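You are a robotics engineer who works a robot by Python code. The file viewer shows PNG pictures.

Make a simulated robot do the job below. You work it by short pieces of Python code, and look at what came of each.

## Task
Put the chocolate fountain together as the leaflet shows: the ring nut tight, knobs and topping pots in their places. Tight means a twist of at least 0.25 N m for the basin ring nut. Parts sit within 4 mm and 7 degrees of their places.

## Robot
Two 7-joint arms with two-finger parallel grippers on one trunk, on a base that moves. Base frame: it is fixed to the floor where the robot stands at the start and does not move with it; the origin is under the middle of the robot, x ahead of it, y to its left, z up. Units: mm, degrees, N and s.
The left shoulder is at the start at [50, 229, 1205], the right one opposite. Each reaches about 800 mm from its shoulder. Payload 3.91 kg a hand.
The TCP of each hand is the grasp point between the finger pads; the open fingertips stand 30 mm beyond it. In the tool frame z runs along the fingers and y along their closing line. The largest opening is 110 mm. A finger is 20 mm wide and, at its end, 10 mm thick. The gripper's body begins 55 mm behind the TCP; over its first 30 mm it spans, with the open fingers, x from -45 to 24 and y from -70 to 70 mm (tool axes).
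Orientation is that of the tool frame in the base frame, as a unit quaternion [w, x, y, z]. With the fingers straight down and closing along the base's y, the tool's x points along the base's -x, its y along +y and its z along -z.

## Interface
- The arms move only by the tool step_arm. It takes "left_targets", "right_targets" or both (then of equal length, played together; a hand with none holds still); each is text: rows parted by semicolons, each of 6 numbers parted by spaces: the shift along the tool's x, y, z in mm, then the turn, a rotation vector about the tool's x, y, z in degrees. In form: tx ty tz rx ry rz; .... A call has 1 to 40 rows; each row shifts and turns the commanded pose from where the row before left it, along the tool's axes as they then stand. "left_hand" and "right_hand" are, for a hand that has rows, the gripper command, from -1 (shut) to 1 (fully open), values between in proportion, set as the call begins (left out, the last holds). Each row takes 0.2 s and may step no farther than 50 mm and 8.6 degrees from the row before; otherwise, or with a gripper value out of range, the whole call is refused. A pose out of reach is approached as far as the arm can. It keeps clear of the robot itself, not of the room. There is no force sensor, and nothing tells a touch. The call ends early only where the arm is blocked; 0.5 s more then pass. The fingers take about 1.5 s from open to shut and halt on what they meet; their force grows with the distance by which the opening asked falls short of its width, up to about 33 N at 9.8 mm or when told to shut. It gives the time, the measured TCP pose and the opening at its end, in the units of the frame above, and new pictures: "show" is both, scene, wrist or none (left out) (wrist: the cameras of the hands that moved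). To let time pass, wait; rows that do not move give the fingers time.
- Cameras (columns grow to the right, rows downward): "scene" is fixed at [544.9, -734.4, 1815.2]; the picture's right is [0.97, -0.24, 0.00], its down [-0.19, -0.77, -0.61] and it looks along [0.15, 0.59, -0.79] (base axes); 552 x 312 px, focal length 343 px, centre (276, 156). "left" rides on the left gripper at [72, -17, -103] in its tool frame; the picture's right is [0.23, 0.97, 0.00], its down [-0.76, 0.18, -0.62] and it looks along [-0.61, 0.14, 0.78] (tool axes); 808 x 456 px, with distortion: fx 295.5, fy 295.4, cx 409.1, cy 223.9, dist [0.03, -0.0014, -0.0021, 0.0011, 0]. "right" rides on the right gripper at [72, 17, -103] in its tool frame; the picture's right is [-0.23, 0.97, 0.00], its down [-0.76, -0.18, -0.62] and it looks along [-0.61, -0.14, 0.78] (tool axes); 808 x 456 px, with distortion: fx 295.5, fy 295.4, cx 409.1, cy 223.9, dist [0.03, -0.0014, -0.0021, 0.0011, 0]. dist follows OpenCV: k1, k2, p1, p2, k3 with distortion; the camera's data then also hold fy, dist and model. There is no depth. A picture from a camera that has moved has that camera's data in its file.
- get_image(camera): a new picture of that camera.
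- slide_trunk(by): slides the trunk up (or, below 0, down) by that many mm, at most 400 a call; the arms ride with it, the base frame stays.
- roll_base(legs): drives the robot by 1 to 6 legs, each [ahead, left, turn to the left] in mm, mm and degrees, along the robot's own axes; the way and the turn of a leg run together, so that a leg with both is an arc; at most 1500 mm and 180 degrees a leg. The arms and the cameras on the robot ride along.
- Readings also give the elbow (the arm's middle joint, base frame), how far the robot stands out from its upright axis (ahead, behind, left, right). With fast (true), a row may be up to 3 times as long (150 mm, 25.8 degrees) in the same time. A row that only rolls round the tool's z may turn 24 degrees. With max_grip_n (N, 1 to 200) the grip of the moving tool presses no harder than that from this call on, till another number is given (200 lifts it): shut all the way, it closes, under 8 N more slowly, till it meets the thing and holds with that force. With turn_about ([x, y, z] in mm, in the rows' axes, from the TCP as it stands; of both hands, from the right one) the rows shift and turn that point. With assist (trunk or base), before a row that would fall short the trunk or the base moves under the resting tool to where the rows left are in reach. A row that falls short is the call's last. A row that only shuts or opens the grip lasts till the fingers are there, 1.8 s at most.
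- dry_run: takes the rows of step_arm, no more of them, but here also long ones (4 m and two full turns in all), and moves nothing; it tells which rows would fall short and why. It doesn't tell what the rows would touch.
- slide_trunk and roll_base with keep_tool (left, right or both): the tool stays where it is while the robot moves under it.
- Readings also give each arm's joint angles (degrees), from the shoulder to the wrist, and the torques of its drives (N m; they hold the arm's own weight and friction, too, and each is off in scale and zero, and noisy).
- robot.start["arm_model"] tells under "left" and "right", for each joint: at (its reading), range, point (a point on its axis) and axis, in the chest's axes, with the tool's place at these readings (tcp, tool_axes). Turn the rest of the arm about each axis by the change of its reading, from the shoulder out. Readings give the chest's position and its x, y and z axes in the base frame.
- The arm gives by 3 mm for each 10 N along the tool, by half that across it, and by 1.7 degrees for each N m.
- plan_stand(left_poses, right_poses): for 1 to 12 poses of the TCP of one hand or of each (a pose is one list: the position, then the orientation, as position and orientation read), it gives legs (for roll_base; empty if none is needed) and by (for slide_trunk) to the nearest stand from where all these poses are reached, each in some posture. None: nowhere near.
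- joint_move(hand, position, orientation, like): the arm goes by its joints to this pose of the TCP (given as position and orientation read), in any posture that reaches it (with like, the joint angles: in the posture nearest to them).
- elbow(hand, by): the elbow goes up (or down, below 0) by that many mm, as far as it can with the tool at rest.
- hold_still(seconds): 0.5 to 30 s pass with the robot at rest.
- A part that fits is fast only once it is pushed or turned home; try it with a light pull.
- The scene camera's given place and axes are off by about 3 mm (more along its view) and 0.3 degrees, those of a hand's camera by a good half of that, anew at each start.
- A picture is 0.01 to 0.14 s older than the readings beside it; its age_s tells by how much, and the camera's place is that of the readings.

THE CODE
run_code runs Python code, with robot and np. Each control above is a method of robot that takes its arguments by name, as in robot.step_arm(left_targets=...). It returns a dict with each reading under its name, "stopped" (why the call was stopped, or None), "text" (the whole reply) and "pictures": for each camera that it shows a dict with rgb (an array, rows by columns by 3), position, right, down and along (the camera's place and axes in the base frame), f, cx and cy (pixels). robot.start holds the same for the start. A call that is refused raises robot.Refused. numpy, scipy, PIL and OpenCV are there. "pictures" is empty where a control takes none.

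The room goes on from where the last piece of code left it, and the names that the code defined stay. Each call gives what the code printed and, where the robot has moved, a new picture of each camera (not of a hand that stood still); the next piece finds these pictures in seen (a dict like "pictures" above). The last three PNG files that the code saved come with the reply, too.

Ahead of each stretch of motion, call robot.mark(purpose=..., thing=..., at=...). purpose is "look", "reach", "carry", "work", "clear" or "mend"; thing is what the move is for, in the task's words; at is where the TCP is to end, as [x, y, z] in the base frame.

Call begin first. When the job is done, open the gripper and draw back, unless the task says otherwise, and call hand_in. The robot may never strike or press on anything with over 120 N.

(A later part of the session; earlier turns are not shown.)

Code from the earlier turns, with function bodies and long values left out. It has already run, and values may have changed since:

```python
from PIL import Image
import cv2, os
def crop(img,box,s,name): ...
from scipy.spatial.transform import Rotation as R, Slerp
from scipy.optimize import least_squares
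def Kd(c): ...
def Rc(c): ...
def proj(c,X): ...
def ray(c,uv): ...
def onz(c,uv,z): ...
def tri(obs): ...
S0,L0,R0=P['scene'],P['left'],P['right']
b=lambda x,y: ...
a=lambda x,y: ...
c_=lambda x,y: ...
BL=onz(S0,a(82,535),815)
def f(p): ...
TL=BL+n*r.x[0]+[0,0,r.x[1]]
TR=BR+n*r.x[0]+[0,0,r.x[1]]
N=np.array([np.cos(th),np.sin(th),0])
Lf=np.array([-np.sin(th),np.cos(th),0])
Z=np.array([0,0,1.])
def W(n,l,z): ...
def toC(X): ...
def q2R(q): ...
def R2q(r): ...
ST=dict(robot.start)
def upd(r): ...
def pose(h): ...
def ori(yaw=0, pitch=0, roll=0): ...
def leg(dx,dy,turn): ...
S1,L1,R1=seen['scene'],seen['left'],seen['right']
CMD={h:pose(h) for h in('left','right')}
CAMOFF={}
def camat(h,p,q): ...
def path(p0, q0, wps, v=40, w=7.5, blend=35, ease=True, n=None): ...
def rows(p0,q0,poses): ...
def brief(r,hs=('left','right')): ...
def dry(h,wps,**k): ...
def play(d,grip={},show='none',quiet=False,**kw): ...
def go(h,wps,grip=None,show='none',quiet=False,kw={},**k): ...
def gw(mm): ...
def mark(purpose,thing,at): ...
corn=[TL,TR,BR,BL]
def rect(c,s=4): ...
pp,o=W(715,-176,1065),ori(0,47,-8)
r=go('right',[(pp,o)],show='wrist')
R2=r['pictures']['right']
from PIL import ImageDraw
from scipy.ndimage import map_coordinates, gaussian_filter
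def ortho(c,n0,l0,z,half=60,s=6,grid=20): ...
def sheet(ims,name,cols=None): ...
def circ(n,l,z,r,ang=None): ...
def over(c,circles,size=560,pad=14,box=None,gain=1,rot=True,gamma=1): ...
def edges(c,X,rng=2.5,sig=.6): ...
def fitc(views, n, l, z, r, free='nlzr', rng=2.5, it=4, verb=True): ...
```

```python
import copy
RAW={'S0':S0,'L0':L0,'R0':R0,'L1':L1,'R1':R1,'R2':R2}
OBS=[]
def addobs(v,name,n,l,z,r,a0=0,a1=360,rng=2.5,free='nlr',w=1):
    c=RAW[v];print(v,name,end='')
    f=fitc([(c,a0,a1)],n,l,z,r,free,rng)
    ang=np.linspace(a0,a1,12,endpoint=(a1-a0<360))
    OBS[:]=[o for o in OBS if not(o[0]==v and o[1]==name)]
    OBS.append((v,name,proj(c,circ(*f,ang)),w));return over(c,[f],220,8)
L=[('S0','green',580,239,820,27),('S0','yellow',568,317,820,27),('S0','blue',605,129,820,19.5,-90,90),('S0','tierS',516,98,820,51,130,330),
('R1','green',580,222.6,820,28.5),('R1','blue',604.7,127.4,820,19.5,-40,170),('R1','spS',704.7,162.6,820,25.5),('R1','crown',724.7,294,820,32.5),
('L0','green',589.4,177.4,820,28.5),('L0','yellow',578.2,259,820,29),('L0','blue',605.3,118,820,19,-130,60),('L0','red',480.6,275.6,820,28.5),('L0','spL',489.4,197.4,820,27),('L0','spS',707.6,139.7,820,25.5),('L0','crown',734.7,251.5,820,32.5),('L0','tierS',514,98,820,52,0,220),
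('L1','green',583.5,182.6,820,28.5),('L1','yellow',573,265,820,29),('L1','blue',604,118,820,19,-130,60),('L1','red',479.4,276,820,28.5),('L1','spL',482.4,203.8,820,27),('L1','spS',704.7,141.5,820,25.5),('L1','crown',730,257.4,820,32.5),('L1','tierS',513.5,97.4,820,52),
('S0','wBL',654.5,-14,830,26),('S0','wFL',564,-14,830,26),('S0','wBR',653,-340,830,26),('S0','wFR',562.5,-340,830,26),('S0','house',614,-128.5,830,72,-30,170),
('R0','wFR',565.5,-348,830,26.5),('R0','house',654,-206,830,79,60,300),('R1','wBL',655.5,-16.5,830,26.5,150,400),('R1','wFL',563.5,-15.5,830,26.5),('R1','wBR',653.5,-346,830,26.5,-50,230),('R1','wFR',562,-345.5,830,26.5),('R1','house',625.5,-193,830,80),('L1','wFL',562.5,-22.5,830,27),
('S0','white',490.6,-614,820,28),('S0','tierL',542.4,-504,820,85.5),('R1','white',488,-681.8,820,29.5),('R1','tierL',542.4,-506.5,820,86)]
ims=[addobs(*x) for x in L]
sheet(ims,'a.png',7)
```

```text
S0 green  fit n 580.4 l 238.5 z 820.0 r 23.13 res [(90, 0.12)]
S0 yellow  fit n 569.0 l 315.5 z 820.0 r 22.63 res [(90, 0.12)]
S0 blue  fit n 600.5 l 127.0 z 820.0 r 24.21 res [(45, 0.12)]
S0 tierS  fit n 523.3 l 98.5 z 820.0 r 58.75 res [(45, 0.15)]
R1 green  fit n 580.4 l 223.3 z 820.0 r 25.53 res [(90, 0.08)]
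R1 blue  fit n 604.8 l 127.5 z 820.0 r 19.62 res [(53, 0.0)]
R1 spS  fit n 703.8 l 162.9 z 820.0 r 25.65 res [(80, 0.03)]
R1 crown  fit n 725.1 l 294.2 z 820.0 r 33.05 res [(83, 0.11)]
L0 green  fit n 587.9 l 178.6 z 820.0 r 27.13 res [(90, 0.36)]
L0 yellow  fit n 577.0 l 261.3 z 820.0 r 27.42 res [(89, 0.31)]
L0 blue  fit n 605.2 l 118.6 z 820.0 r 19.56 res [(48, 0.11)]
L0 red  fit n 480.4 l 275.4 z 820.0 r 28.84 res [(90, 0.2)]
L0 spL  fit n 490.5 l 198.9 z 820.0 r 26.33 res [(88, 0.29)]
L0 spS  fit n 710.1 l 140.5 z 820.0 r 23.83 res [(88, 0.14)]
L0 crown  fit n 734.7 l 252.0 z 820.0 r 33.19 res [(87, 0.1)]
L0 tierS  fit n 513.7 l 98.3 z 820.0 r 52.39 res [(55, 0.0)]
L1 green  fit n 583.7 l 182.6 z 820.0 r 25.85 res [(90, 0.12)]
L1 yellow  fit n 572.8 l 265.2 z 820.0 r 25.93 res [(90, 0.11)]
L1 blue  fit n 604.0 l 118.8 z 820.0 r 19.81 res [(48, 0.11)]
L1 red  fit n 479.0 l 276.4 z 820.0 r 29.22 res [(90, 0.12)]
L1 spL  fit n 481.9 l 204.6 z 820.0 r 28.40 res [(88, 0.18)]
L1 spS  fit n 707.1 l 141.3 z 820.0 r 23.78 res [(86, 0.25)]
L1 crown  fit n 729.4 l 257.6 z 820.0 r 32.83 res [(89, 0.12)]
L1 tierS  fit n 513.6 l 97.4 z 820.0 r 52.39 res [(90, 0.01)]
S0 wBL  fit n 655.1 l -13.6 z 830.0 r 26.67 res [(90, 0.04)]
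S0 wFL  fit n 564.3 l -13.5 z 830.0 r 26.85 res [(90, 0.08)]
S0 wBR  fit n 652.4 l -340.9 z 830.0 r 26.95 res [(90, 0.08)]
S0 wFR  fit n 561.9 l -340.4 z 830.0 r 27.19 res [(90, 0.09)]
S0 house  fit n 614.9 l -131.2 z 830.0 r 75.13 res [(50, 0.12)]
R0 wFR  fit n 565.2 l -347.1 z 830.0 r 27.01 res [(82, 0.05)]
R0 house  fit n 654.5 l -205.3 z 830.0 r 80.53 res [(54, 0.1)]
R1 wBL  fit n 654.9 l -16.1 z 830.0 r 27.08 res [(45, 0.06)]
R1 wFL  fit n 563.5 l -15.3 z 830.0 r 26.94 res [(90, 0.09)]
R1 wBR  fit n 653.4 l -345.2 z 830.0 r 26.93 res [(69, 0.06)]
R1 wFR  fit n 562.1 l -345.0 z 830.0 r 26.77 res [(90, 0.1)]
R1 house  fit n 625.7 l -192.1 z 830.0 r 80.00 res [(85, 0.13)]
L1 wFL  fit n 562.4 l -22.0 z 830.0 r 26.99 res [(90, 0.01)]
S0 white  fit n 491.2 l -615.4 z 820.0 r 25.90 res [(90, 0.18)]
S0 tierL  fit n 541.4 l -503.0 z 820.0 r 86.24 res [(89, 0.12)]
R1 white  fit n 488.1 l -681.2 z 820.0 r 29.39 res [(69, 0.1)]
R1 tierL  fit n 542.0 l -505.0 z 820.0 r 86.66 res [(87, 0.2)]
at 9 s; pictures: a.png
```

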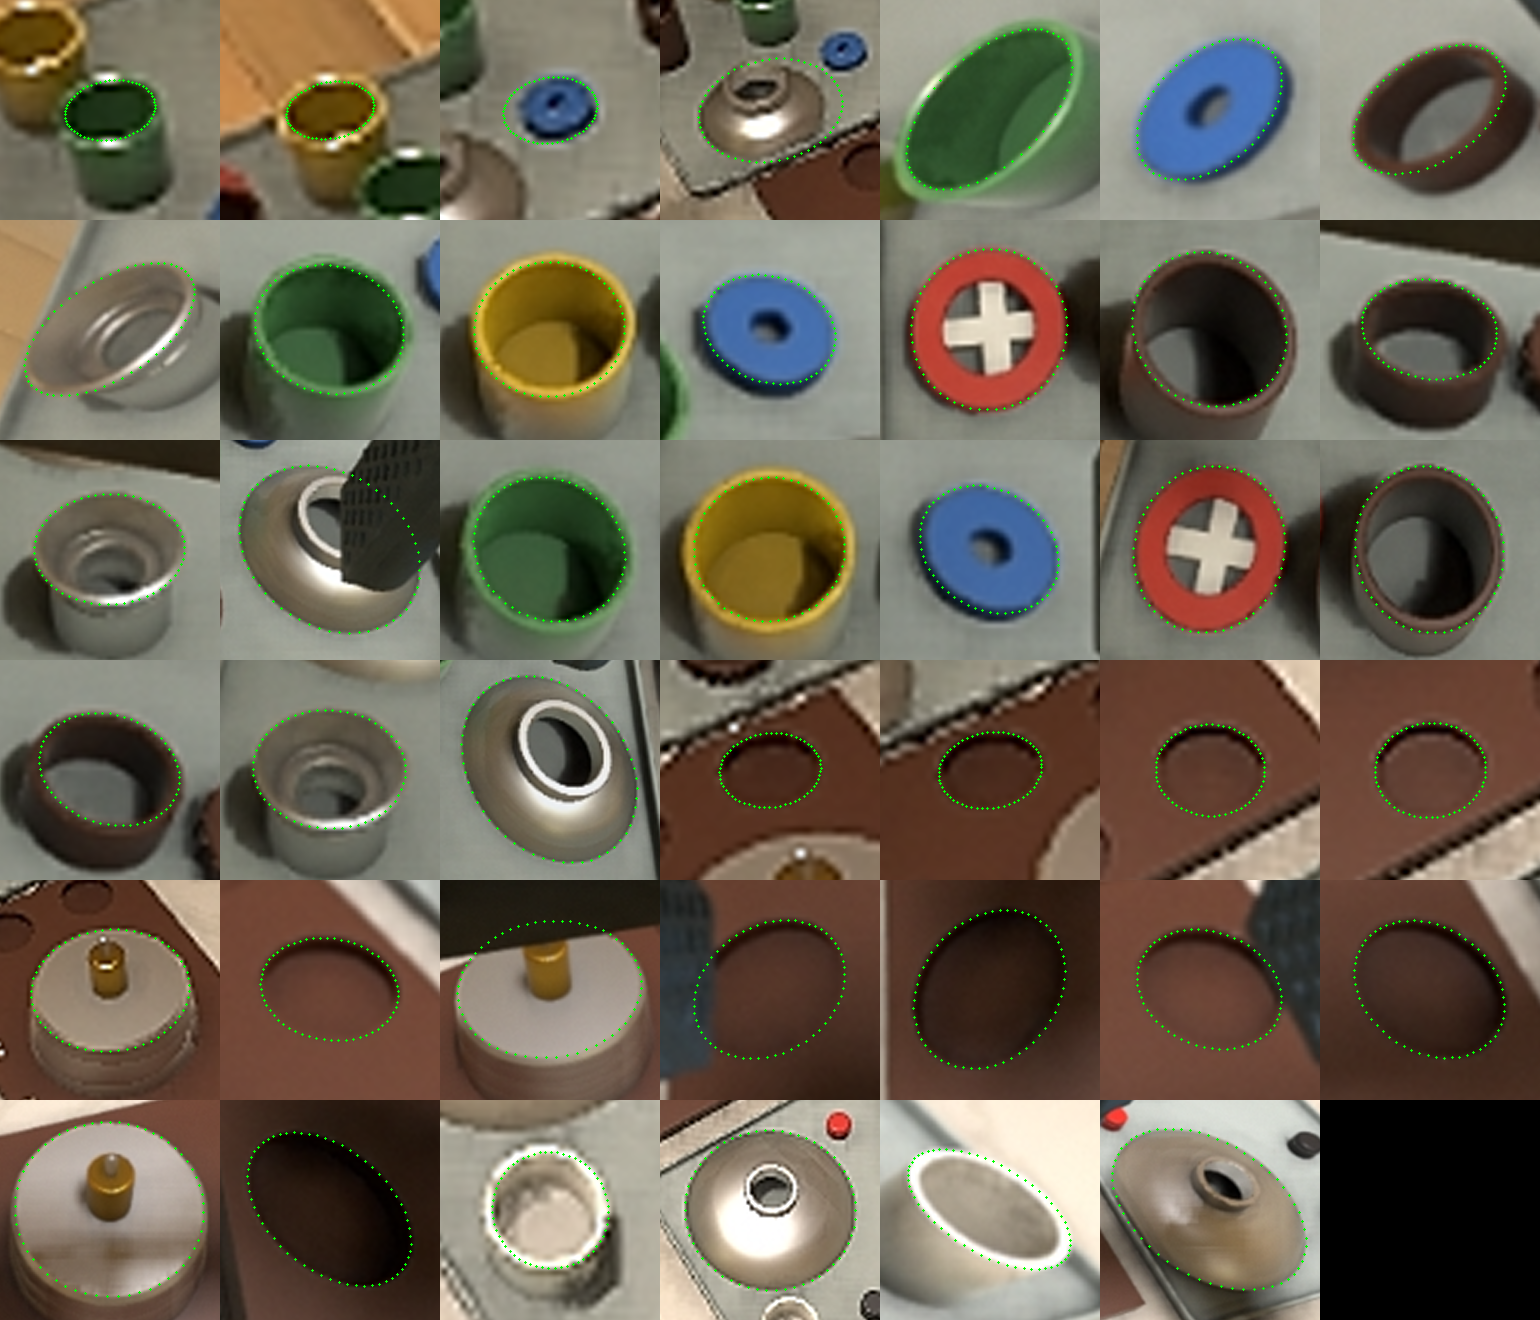

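```python
PO=[]
def po(v,name,n,l,z,s=.3):
    PO[:]=[o for o in PO if not(o[0]==v and o[1]==name)]
    PO.append((v,name,proj(RAW[v],W(n,l,z)),s))
for x in [('S0','green',580.4,238.5,820),('S0','yellow',569,315.5,820),('R1','green',580.4,223.3,820),('R1','blue',604.8,127.5,820),('R1','crown',725.1,294.2,820),('L0','green',589.4,177.4,820,.6),('L0','yellow',578.2,259,820,.6),
('L0','blue',605.2,118.6,820),('L0','red',480.4,275.4,820),('L0','crown',734.7,252,820),('L0','tierS',513.7,98.3,820),('L1','green',583.7,182.6,820),('L1','yellow',572.8,265.2,820),('L1','blue',604,118.8,820),('L1','red',479,276.4,820),('L1','crown',729.4,257.6,820),('L1','tierS',513.6,97.4,820),
('S0','wBL',655.1,-13.6,830),('S0','wFL',564.3,-13.5,830),('S0','wBR',652.4,-340.9,830),('S0','wFR',561.9,-340.4,830),('S0','house',614.5,-129,830,.8),('R0','wFR',565.2,-347.1,830),('R0','house',654.5,-205.3,830,.6),('R1','wBL',654.9,-16.1,830),('R1','wFL',563.5,-15.3,830),('R1','wBR',653.4,-345.2,830),('R1','wFR',562.1,-345,830),('R1','house',625.7,-192.1,830),('L1','wFL',562.4,-22,830),
('S0','white',491.2,-615.4,820),('S0','tierL',541.4,-503,820),('R1','white',488.1,-681.2,820),('R1','tierL',542,-505,820),('S0','tierS',516,98,820,.7),('S0','blue',605,129,820,.6),
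('S0','black',569.4,-640.6,820,.6),('R1','black',570,-661,820,.6),('S0','redk',656.5,-464,820,.6),('R1','redk',658.5,-481.5,820,.8),
('L0','spL',489.4,197.4,820,.6),('L1','spL',481.9,204.6,820,.6),('S0','spL',485,272,820,1),('R1','spS',703.8,162.9,820,.6),('L0','spS',707.6,139.7,820,.6),('L1','spS',704.7,141.5,820,.6),
('S0','pinH',498.5,-69,830,.7),('R0','pinH',505.5,-83,830,.5),('R1','pinH',498,-79.7,830,.5),('L1','pinH',497.3,-96,830,.5),('R0','pinM',504.5,-288.3,830,.5),('R1','pinM',497,-284.5,830,.5),
('S0','post',631.5,-93,830,.8),('R1','post',650,-201,830,.5),('S0','shaft',639.5,-73,830,.8),('R1','shaft',664,-206.5,830,.6),('S0','colL',552.4,-488,820,.6),('R1','colL',553,-543,820,.6),('L1','colS',524.7,86,820,.5),('R1','colS',521,118,820,.8),('S0','colS',523,128,820,1)]: po(*x)
MOUNT={k:np.zeros(6) for k in 'SLR'}
def corr(c,m,dp=0):
    d={k:v for k,v in c.items()};A=Rc(c)
    d['position']=c['position']+m[:3]@A+dp
    B=R.from_rotvec(np.radians(m[3:])).as_matrix().T@A
    d['right'],d['down'],d['along']=B;return d
def BA(verb=True):
    names=sorted({o[1] for o in PO});names=[n for n in names if sum(o[1]==n for o in PO)>1]
    ob=[o for o in PO if o[1] in names];vs=sorted({o[0] for o in ob if o[0][0]!='S'})
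    X0=np.array([tri([(RAW[o[0]],o[2]) for o in ob if o[1]==n])[0] for n in names])
    def un(p): return dict(zip('SLR',p[:18].reshape(3,6))),dict(zip(vs,p[18:18+6*len(vs)].reshape(-1,6))),dict(zip(names,p[18+6*len(vs):].reshape(-1,3)))
    def res(p,raw=False):
        m,dv,X=un(p);cs={v:corr(RAW[v],m[v[0]]+dv.get(v,0)) for v in {o[0] for o in ob}}
        e=[(proj(cs[o[0]],X[o[1]])-o[2])/(1 if raw else o[3]) for o in ob]
        if raw: return e
        pr=[m['S']/[2.5,2.5,4,.25,.25,.25],m['L']/[1.4,1.4,2,.15,.15,.15],m['R']/[1.4,1.4,2,.15,.15,.15]]+[dv[v]/[.4,.4,.4,.04,.04,.04] for v in vs]
        return np.concatenate(e+pr)
    s=least_squares(res,np.r_[np.zeros(18+6*len(vs)),X0.ravel()],loss='soft_l1',f_scale=2)
    m,dv,X=un(s.x);MOUNT.update(m)
    if verb:
        print(m,'cost',s.cost,len(s.fun))
        for n in names: print(n,toC(X[n]),[(o[0],e.round(1).tolist()) for o,e in zip(ob,res(s.x,True)) if o[1]==n])
    return {n:toC(X[n]) for n in names}
PT=BA()
```

```text
{'S': array([-0.55, -0.48,  0.17,  0.01, -0.07, -0.04]), 'L': array([-0.15,  0.6 ,  0.17, -0.04, -0.02, -0.07]), 'R': array([-0.55, -0.24,  0.58,  0.06, -0.04,  0.04])} cost 6.370414819037869 164
black [ 563.76 -642.6   835.5 ] [('S0', [-0.1, 0.1]), ('R1', [0.0, 0.1])]
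blue [600.45 121.13 829.75] [('R1', [-0.0, -0.0]), ('L0', [-0.0, -0.0]), ('L1', [0.0, 0.1]), ('S0', [0.1, 0.0])]
colL [ 539.2  -503.05  863.16] [('S0', [-0.1, 0.0]), ('R1', [0.0, 0.0])]
colS [513.41  98.16 857.76] [('L1', [0.1, -0.5]), ('R1', [0.2, 1.2]), ('S0', [-0.3, -1.1])]
crown [695.47 253.77 863.63] [('R1', [0.0, 0.1]), ('L0', [0.1, -0.1]), ('L1', [-0.1, -0.0])]
green [563.21 187.04 867.47] [('S0', [-0.1, 0.2]), ('R1', [0.0, 0.0]), ('L0', [-0.4, 0.1]), ('L1', [0.1, 0.1])]
house [ 590.51 -180.39  903.68] [('S0', [0.3, -0.8]), ('R0', [0.1, -0.2]), ('R1', [-0.0, -0.0])]
pinH [494.08 -81.99 848.85] [('S0', [0.3, -0.2]), ('R0', [-0.1, -0.3]), ('R1', [-0.0, -0.1]), ('L1', [-0.1, 0.3])]
pinM [ 492.77 -277.45  850.19] [('R0', [0.0, -0.0]), ('R1', [-0.0, 0.0])]
post [ 590.1  -180.28  943.22] [('S0', [0.2, -0.2]), ('R1', [-0.0, -0.0])]
red [477.19 274.55 833.23] [('L0', [0.0, 0.0]), ('L1', [-0.0, -0.0])]
redk [ 649.03 -468.94  836.2 ] [('S0', [-0.1, 0.1]), ('R1', [0.0, 0.1])]
shaft [ 588.78 -180.09  964.52] [('S0', [0.1, -0.1]), ('R1', [-0.0, -0.0])]
spL [470.72 206.97 877.78] [('L0', [-0.2, -0.1]), ('L1', [0.2, 0.2]), ('S0', [-0.0, 0.1])]
spS [687.75 146.46 844.74] [('R1', [-0.0, -0.1]), ('L0', [-0.2, 0.0]), ('L1', [0.2, 0.1])]
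tierL [ 540.13 -502.47  823.13] [('S0', [0.1, -0.1]), ('R1', [-0.0, -0.1])]
tierS [514.23  97.79 821.71] [('L0', [-0.0, 0.0]), ('L1', [0.0, -0.0]), ('S0', [0.1, 0.1])]
wBL [650.05 -18.97 838.27] [('S0', [-0.1, 0.1]), ('R1', [0.0, 0.0])]
wBR [ 649.05 -342.44  836.4 ] [('S0', [0.0, -0.0]), ('R1', [-0.0, -0.0])]
wFL [560.7  -17.9  837.41] [('S0', [0.0, -0.0]), ('R1', [-0.0, -0.0]), ('L1', [0.0, 0.0])]
wFR [ 559.14 -342.16  836.61] [('S0', [0.1, -0.0]), ('R0', [0.1, -0.0]), ('R1', [-0.1, -0.0])]
white [ 480.08 -625.54  865.24] [('S0', [-0.2, 0.1]), ('R1', [0.0, 0.1])]
yellow [552.95 260.08 868.32] [('S0', [0.0, 0.0]), ('L0', [0.1, 0.2]), ('L1', [0.0, -0.0])]
at 9 s; pictures: none, as the robot has not moved
```

```python
def toolcam(h,c):
    # the picture with the camera's pose in the tool frame (nominal mount + found offsets)
    d=dict(c);d['position']=np.array([72.,17 if h=='right' else -17,-103]);d['right'],d['down'],d['along']=TAX[h]
    return corr(d,MOUNT[h[0].upper()])
def nomax(s):
    A=np.array([[-.2269*s,.9739,0],[-.7616,-.1772*s,-.6234],[-.6071,-.1414*s,.7819]]);u,_,vt=np.linalg.svd(A);return u@vt
TAX={'right':nomax(1),'left':nomax(-1)}
print(CAMOFF['right'][1].round(4).tolist(),CAMOFF['left'][1].round(4).tolist(),pose('right')[1].inv().apply(Rc(R2)).round(4).tolist(),ST['right_orientation'])
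def side(h,c,x=10,s=6,gam=.5):
    d=toolcam(h,c);yy,zz=np.meshgrid(np.arange(-100,100,1/s),np.arange(-70,40,1/s))
    m=proj(d,np.c_[np.full(yy.size,x),yy.ravel(),zz.ravel()]).reshape(*yy.shape,2).astype(np.float32)
    im=cv2.remap(c['rgb'],m[...,0],m[...,1],cv2.INTER_CUBIC);im=Image.fromarray((255*(im/255.)**gam).astype(np.uint8));dr=ImageDraw.Draw(im,'RGBA')
    for g in range(-100,100,10): dr.line([((g+100)*s,0),((g+100)*s,im.height)],fill=(0,255,255,60));dr.text(((g+100)*s+2,2),str(g),fill='red')
    for g in range(-70,40,10): dr.line([(0,(g+70)*s),(im.width,(g+70)*s)],fill=(0,255,255,60));dr.text((2,(g+70)*s),str(g),fill='red')
    return im
sheet([side('right',R2),side('left',L1)],'a.png',1)
```

```text
[[-0.2269, 0.9739, 0.0008], [-0.7615, -0.1769, -0.6235], [-0.607, -0.1421, 0.7819]] [[0.227, 0.9739, -0.001], [-0.7616, 0.1769, -0.6234], [-0.6069, 0.1422, 0.7819]] [[-0.2281, 0.9736, 0.0029], [-0.7633, -0.1769, -0.6214], [-0.6045, -0.1439, 0.7835]] [0.397, -0.214, 0.892, 0.04]
at 9 s; pictures: a.png
```

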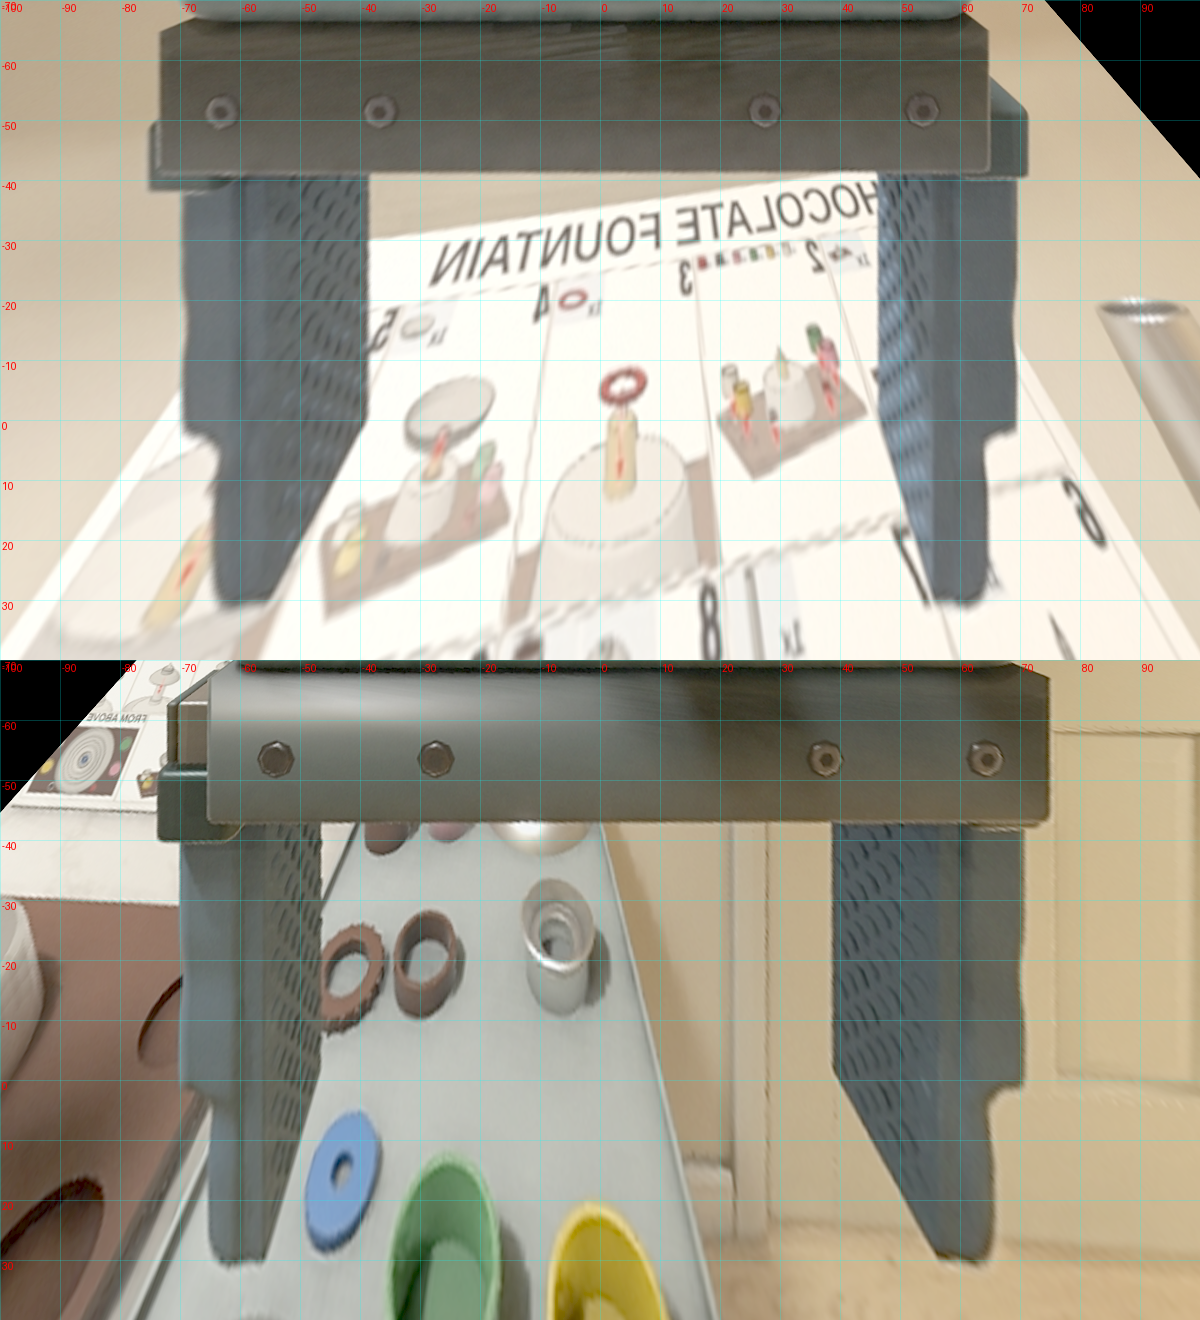

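```python
LOG=[]
def campose(h,c):
    A=Rc(c);M=A.T@TAX[h];u,_,vt=np.linalg.svd(M);q=R.from_matrix(u@vt)
    return c['position']-q.apply([72,17 if h=='right' else -17,-103]),q
def pic(r,h,name=None,log=True):
    c=r['pictures'][h];p,q=campose(h,c);cp,cq=CMD[h]
    print(h,'cam-derived C',toC(p),'err',toC(p-cp),'rot',toC((q*cq.inv()).as_rotvec(degrees=True)))
    if log: LOG.append((h,cp,cq,p,q,pose(h)))
    if name: RAW[name]=c
    d=corr(c,MOUNT[h[0].upper()]);d['tp']=p;d['tq']=q;return d
def cc(v): return corr(RAW[v],MOUNT[v[0]])
_=pic(r,'right')
pp=W(700,-315,1055)
mark('reach','red knob',W(649,-469,853))
r=go('right',[(pp,ori(0,45,-8))],show='wrist')
c=pic(r,'right','R3')
Image.fromarray(rect(c)).save('a.png')
```

```text
right cam-derived C [ 711.85 -176.9  1064.4 ] err [-3.15 -0.9  -0.6 ] rot [ 0.15  0.14 -0.19]
right C [ 698.46 -316.89 1056.6 ] err [-1.54 -1.89  1.6 ] rot [ 0.18 -0.03  0.15] grip 109.9 J [115.6, 34.4, -125.6, 106.8, -125.3, 51.4, -100.3]
t 10.0 chest [ 134.   -141.12 1205.3 ] stopped None
right cam-derived C [ 697.54 -317.69 1057.43] err [-2.46 -2.69  2.43] rot [ 0.24 -0.    0.25]
at 10 s; pictures: scene, right, a.png
```

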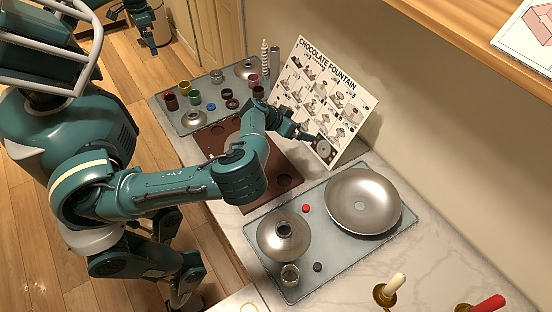

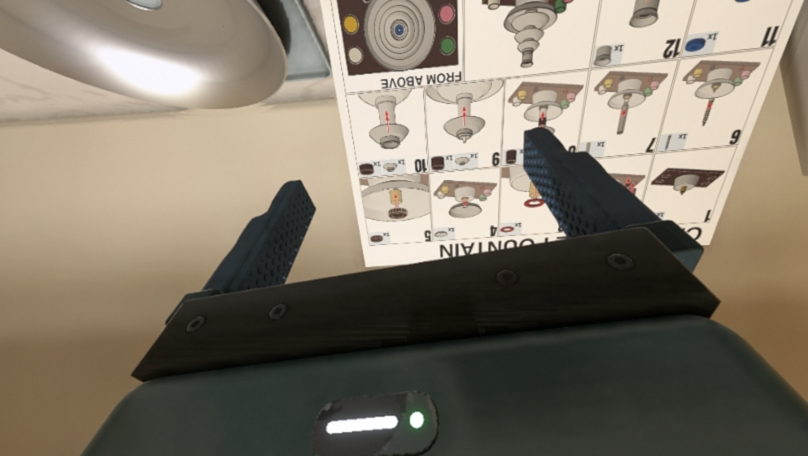

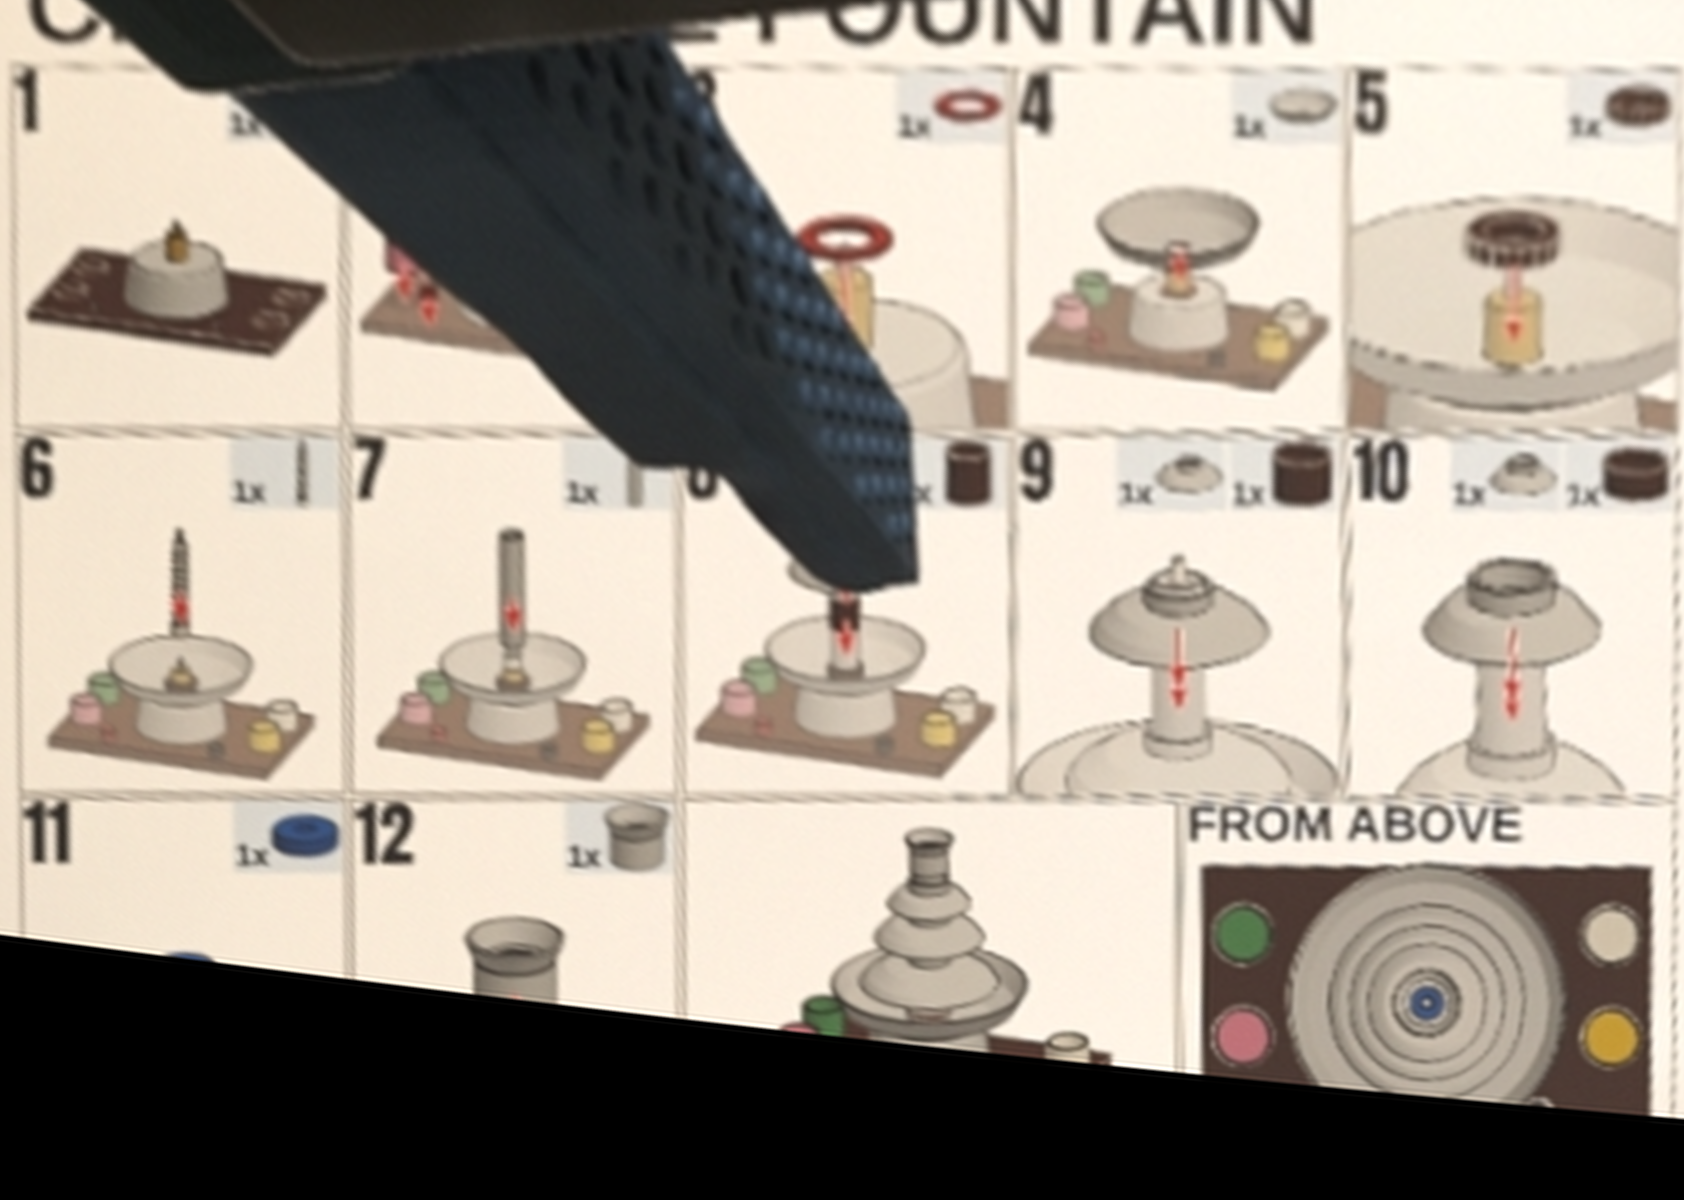

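```python
_=pic({'pictures':seen},'right',log=False)
r=upd(robot.get_image(camera='right'));print(r['text']);_=pic(r,'right',log=False)
pp=W(649,-469,935)
dry('right',[(W(660,-420,1020),ori(0,15)),(pp,ori())])
r=go('right',[(W(660,-420,1020),ori(0,15)),(pp,ori())],grip=gw(48),show='wrist')
c=pic(r,'right','R4')
```

```text
right cam-derived C [ 697.54 -317.69 1057.43] err [-2.46 -2.69  2.43] rot [ 0.24 -0.    0.25]
taken
right cam-derived C [ 697.54 -317.69 1057.43] err [-2.46 -2.69  2.43] rot [ 0.24 -0.    0.25]
8 every row is in reach
right C [ 650.25 -467.41  933.9 ] err [ 1.25  1.59 -1.1 ] rot [ 0.09 -0.13  0.01] grip 48.3 J [101.0, 43.1, -123.5, 79.4, -76.3, 66.4, -152.0]
t 12.2 chest [ 134.37 -139.13 1204.5 ] stopped None
right cam-derived C [ 649.78 -469.48  934.38] err [ 0.78 -0.48 -0.62] rot [ 0.14 -0.02  0.11]
at 12 s; pictures: scene, right
```

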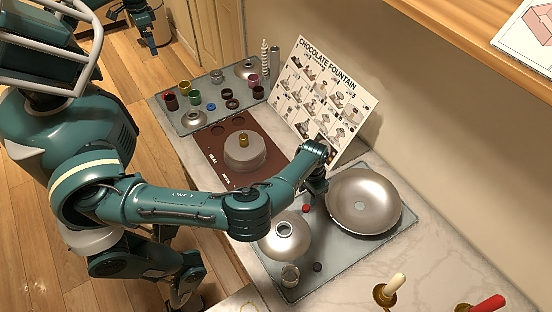

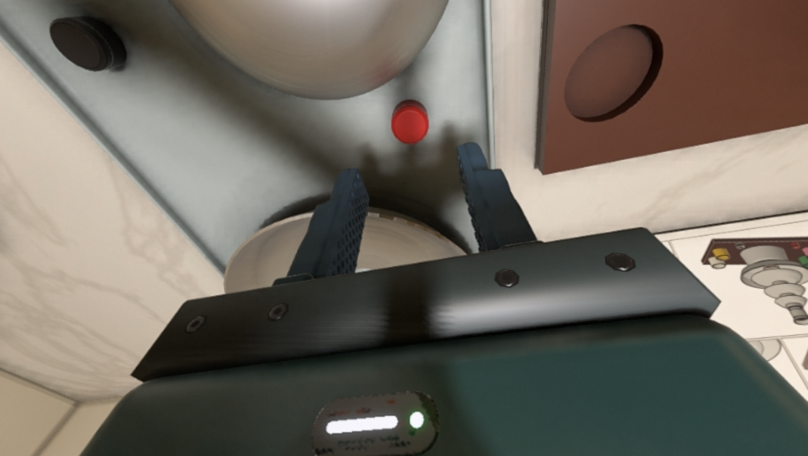

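```python
f1=fitc([(c,-100,100)],649,-469,836,12.5,'nlr')
f2=fitc([c],563.8,-642.6,836,12.5,'nlr')
f3=fitc([c],649,-342.4,837,26.5,'nlr')
f4=fitc([(c,-60,60)],540.1,-502.5,822.5,86,'nl')
sheet([over(c,[f1,(f1[0],f1[1],821,f1[3])],gamma=.7),over(c,[f2,(f2[0],f2[1],821,f2[3])],gamma=.5),over(c,[f3,(f3[0],f3[1],832,f3[3])],gamma=.7)],'a.png')
```

```text
fit n 649.6 l -469.4 z 836.0 r 12.66 res [(50, 0.06)]
  fit n 564.5 l -643.6 z 836.0 r 12.58 res [(90, 0.24)]
  fit n 649.6 l -343.3 z 837.0 r 26.67 res [(90, 0.12)]
  fit n 540.3 l -502.9 z 822.5 r 86.00 res [(28, 0.11)]
at 12 s; pictures: a.png
```

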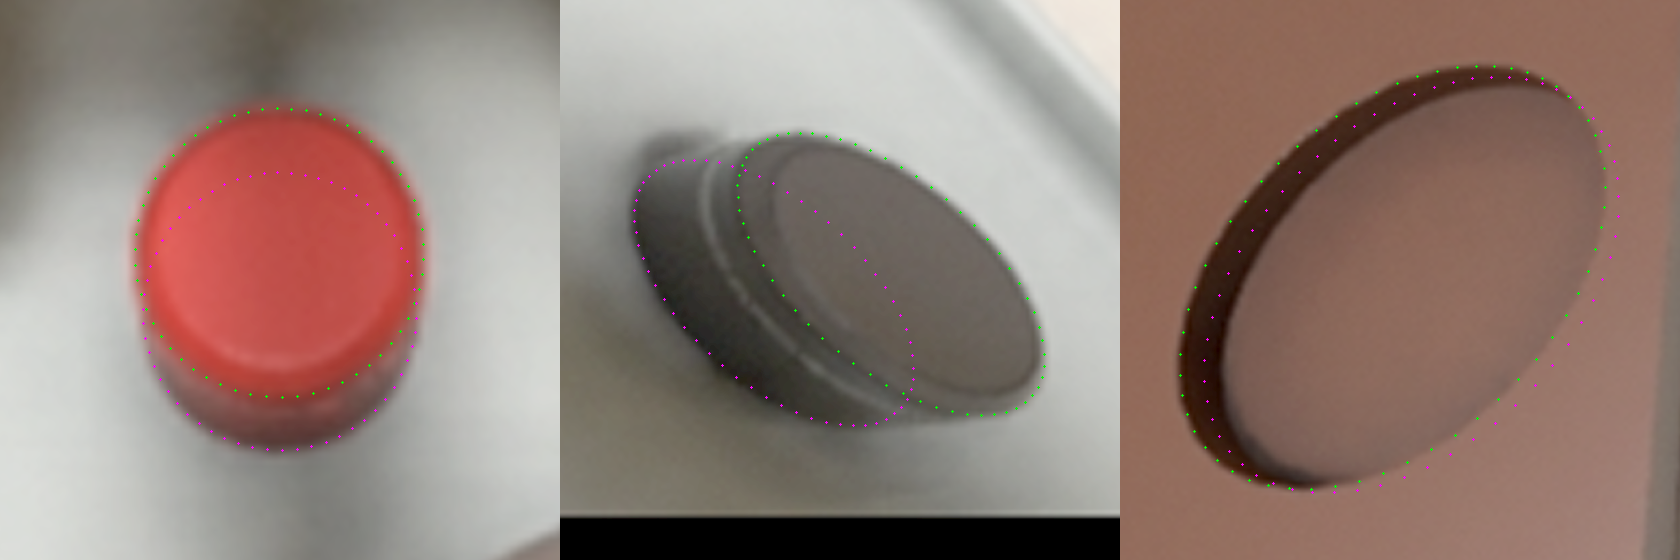

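```python
def down(h,p,q=None,grip=None,show='wrist',v=30,fin=8,**k):
    # straight move whose last few mm are slow
    p0,q0=CMD[h];q=q if q is not None else q0;d=p-p0;L=np.linalg.norm(d)
    if L>2*fin:
        pm=p-d/L*fin;ps=path(p0,q0,[(pm,q)],v=v)+[(p,q)]
    else: ps=path(p0,q0,[(p,q)],v=min(v,fin),ease=False)
    return play({h:ps},{h:grip},show,**k)
def grip(h,g,show='wrist',**k): return play({h:[CMD[h]]},{h:g},show,**k)
r=down('right',W(649.0,-469,854.3));c=pic(r,'right')
f1=fitc([(c,-100,100)],649.5,-469.4,836,12.6,'nl')
r=grip('right',-1,max_grip_n=200);c=pic(r,'right',log=False)
f1=fitc([(c,-50,50),(c,130,230)],649.5,-469.4,836,12.6,'nl')
over(c,[f1,(f1[0],f1[1],821,f1[3])],gamma=.7,pad=30).save('a.png')
```

```text
right C [ 649.58 -468.44  853.4 ] err [ 0.58  0.56 -0.9 ] rot [-0.   -0.    0.01] grip 48.3 J [90.7, 39.9, -123.6, 73.7, -79.0, 58.5, -152.5]
t 13.5 chest [ 134.56 -139.19 1204.5 ] stopped None
right cam-derived C [ 648.2  -468.47  855.11] err [-0.8   0.53  0.81] rot [-0.03 -0.    0.06]
  fit n 651.6 l -469.4 z 836.0 r 12.60 res [(50, 0.14)]
right C [ 649.58 -468.44  853.4 ] err [ 0.58  0.56 -0.9 ] rot [-0.02 -0.11  0.01] grip 24.9 J [90.8, 39.9, -123.6, 73.7, -79.0, 58.5, -152.5]
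t 14.2 chest [ 134.56 -139.19 1204.4 ] stopped None
right cam-derived C [ 648.14 -468.46  855.13] err [-0.86  0.54  0.83] rot [-0.05 -0.01  0.07]
  fit n 650.8 l -469.0 z 836.0 r 12.60 res [(25, 0.27), (25, 0.15)]
at 14 s; pictures: scene, right, a.png
```

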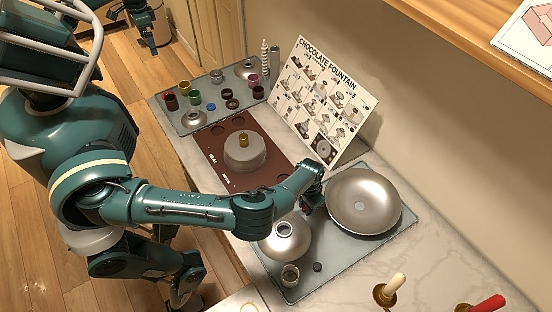

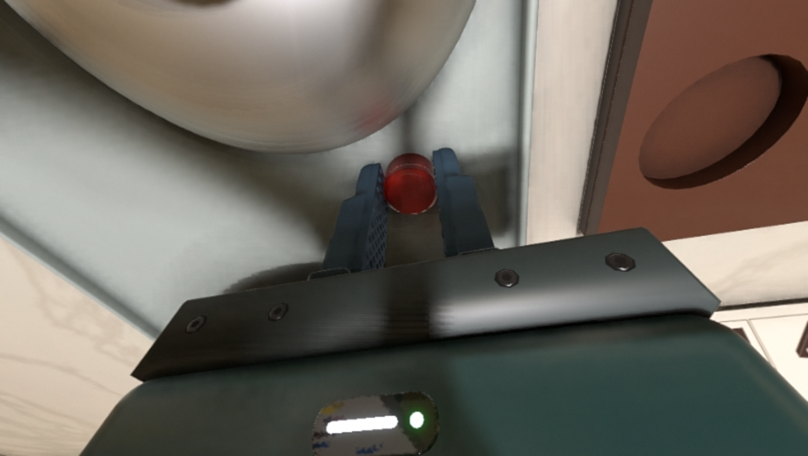

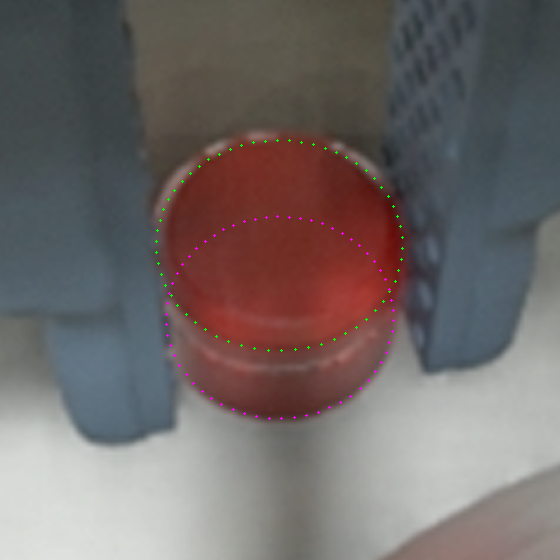

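```python
def rel(c):
    d={k:v for k,v in c.items()};d['position']=c['position']-c['tp'];return d
def best(h,c):
    return (c['tp']+pose(h)[0]+CMD[h][0])/3
cr=rel(c)
fb=fitc([(cr,115,245)],1,0,-33.3,12.5,'nl')
mark('carry','red knob',W(494,-81,871))
wps=[(W(649,-469,930),None),(W(530,-330,955),ori()),(W(490,-140,940),ori()),(W(493,-81,915),ori())]
dry('right',wps)
r=go('right',wps,show='wrist',blend=50);c=pic(r,'right','R5');cr=rel(c)
fb=fitc([(cr,115,245)],1,0,-33.3,12.5,'nl')
sheet([over(cr,[fb],gamma=.7,pad=30),ortho(c,494,-81,837,25,11,5)],'a.png')
```

```text
fit n 1.8 l -0.4 z -33.3 r 12.50 res [(33, 0.12)]
14 every row is in reach
right C [491.94 -80.82 916.8 ] err [-1.06  0.18  1.8 ] rot [-0.02 -0.11  0.01] grip 24.8 J [97.0, -3.1, -114.8, 94.4, -84.4, 64.5, -88.3]
t 17.6 chest [ 133.09 -140.69 1204.9 ] stopped None
right cam-derived C [492.65 -79.96 916.38] err [-0.35  1.04  1.38] rot [ 0.03 -0.07  0.04]
  fit n 1.5 l -0.4 z -33.3 r 12.50 res [(33, 0.14)]
at 18 s; pictures: scene, right, a.png
```

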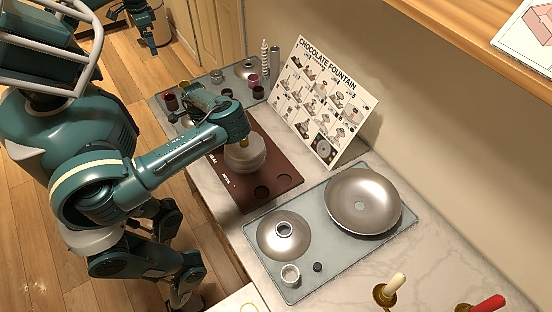

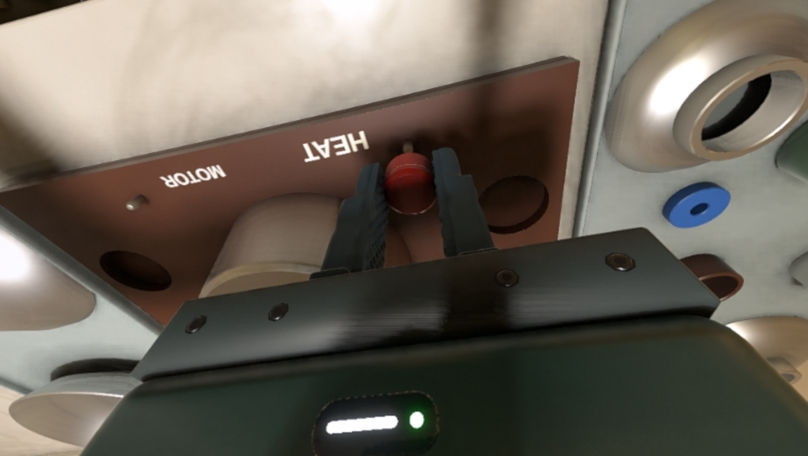

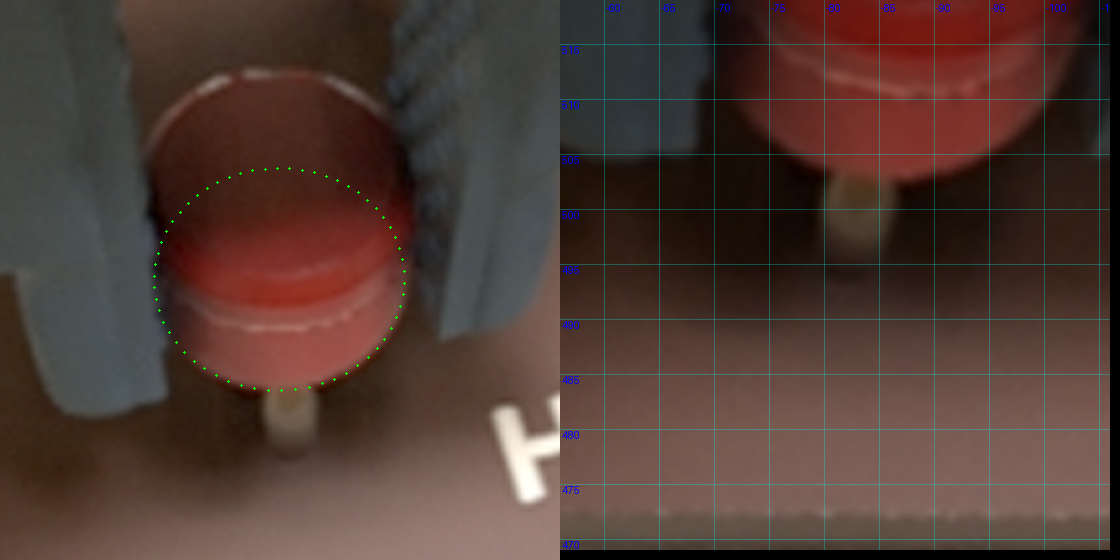

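```python
def enh(im,lo=None,hi=None,g=.7):
    a=np.array(im).astype(float);lo=np.percentile(a,1) if lo is None else lo;hi=np.percentile(a,99) if hi is None else hi
    return Image.fromarray((255*np.clip((a-lo)/(hi-lo),0,1)**g).astype(np.uint8))
print(fitc([(c,170,370)],560.7,-17.9,837,26.6,'nl'),fitc([c],559.1,-342.2,837,26.6,'nl'),fitc([(c,-60,120)],600.4,121.1,829.7,19,'nlr'))
ims=[enh(ortho(x,497,-82,837,15,14,5),10,140) for x in (c,cc('R1'),cc('R0'),cc('L1'))]+[enh(ortho(x,496,-280,837,15,14,5),10,200) for x in (c,cc('R1'),cc('R0'),cc('S0'))]
sheet(ims,'a.png',4)
for v in('R5','R1','R0','L1'): print(toC(cc(v)['position']))
```

```text
fit n 562.8 l -18.0 z 837.0 r 26.60 res [(33, 0.1)]
  fit n 560.1 l -343.0 z 837.0 r 26.60 res [(90, 0.23)]
  fit n 603.5 l 121.3 z 829.7 r 19.01 res [(45, 0.11)]
(np.float64(562.806859695261), np.float64(-17.98786156928512), 837, 26.6) (np.float64(560.0712840819162), np.float64(-343.0036764594644), 837, 26.6) (np.float64(603.491346122605), np.float64(121.32007697449366), 829.7, np.float64(19.007664725524215))
[ 420.56  -63.64 1018.7 ]
[ 414.63 -116.42 1279.  ]
[ 276.98  -55.67 1278.7 ]
[ 393.76  220.65 1237.34]
at 18 s; pictures: a.png
```

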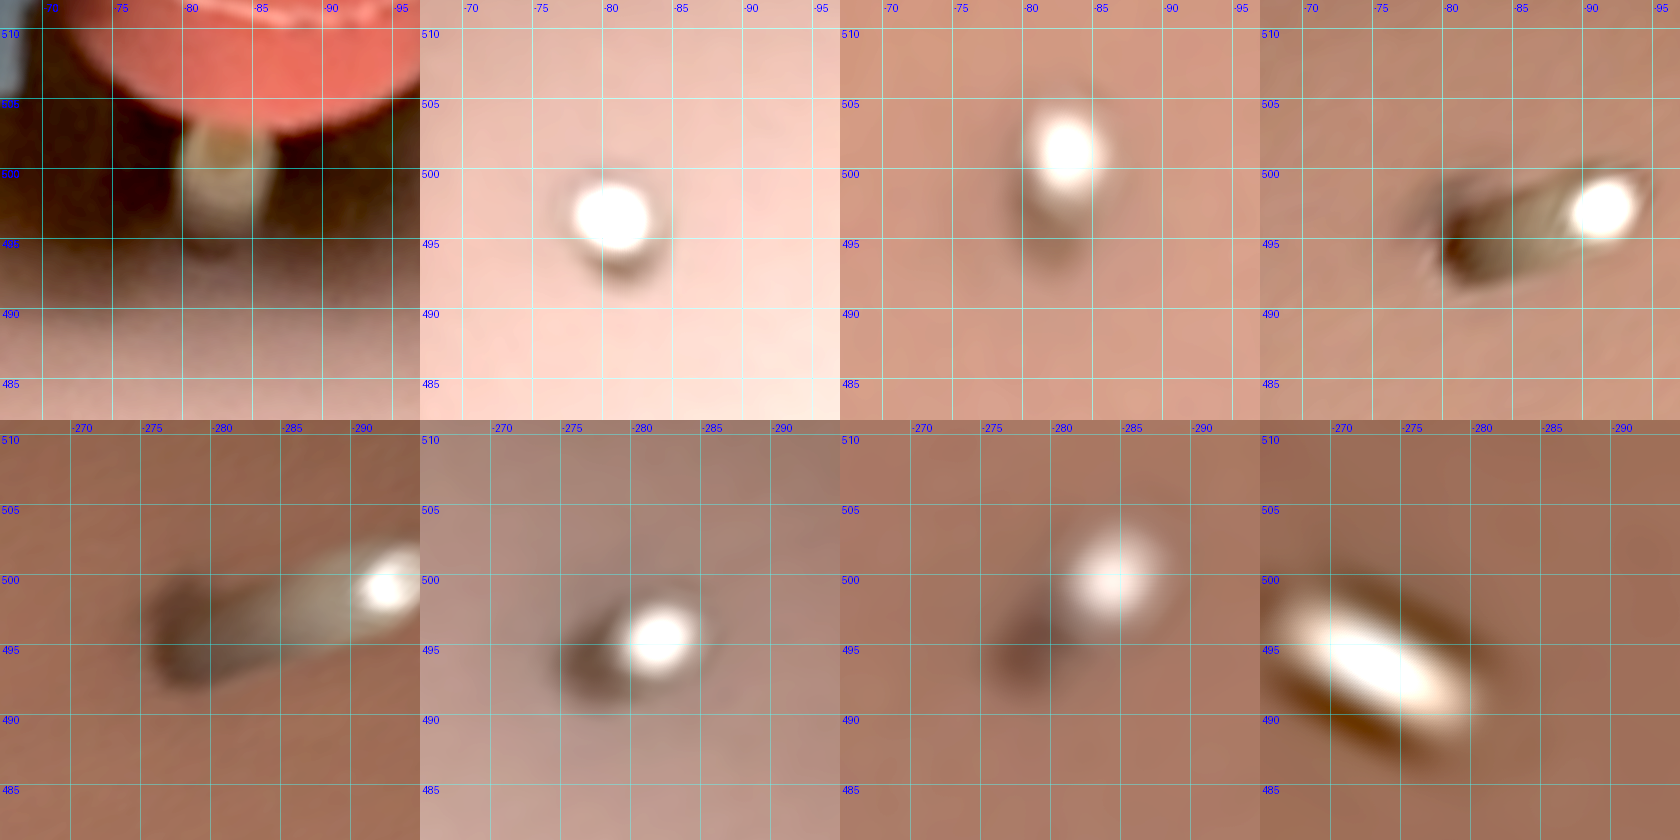

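```python
tgt=CMD['right'][0]+W(2.0,-1.8,0);tgt[2]=877
ps=path(*CMD['right'],[(tgt+[0,0,12],None)],v=20)+[(tgt+[0,0,6],ori()),(tgt,ori())]
r=play({'right':ps},show='wrist');c=pic(r,'right',log=False);cr=rel(c)
fb=fitc([(cr,115,245)],1.5,-.4,-33.3,12.5,'nl')
print(ST['right_joint torques'])
sheet([over(cr,[fb],gamma=.6,pad=30)],'a.png')
```

```text
right C [494.84 -81.61 878.4 ] err [-0.16  1.19  1.4 ] rot [ 0.09 -0.13  0.24] grip 24.8 J [92.8, -4.1, -118.1, 91.7, -87.9, 61.6, -88.5]
t 18.9 chest [ 133.06 -140.47 1204.9 ] stopped None
right cam-derived C [493.97 -82.36 877.94] err [-1.03  0.44  0.94] rot [ 0.03 -0.04  0.19]
  fit n 1.6 l -0.4 z -33.3 r 12.50 res [(33, 0.13)]
[13.27, 1.32, 6.5, -0.22, -0.13, 0.17, 0.15]
at 19 s; pictures: scene, right, a.png
```

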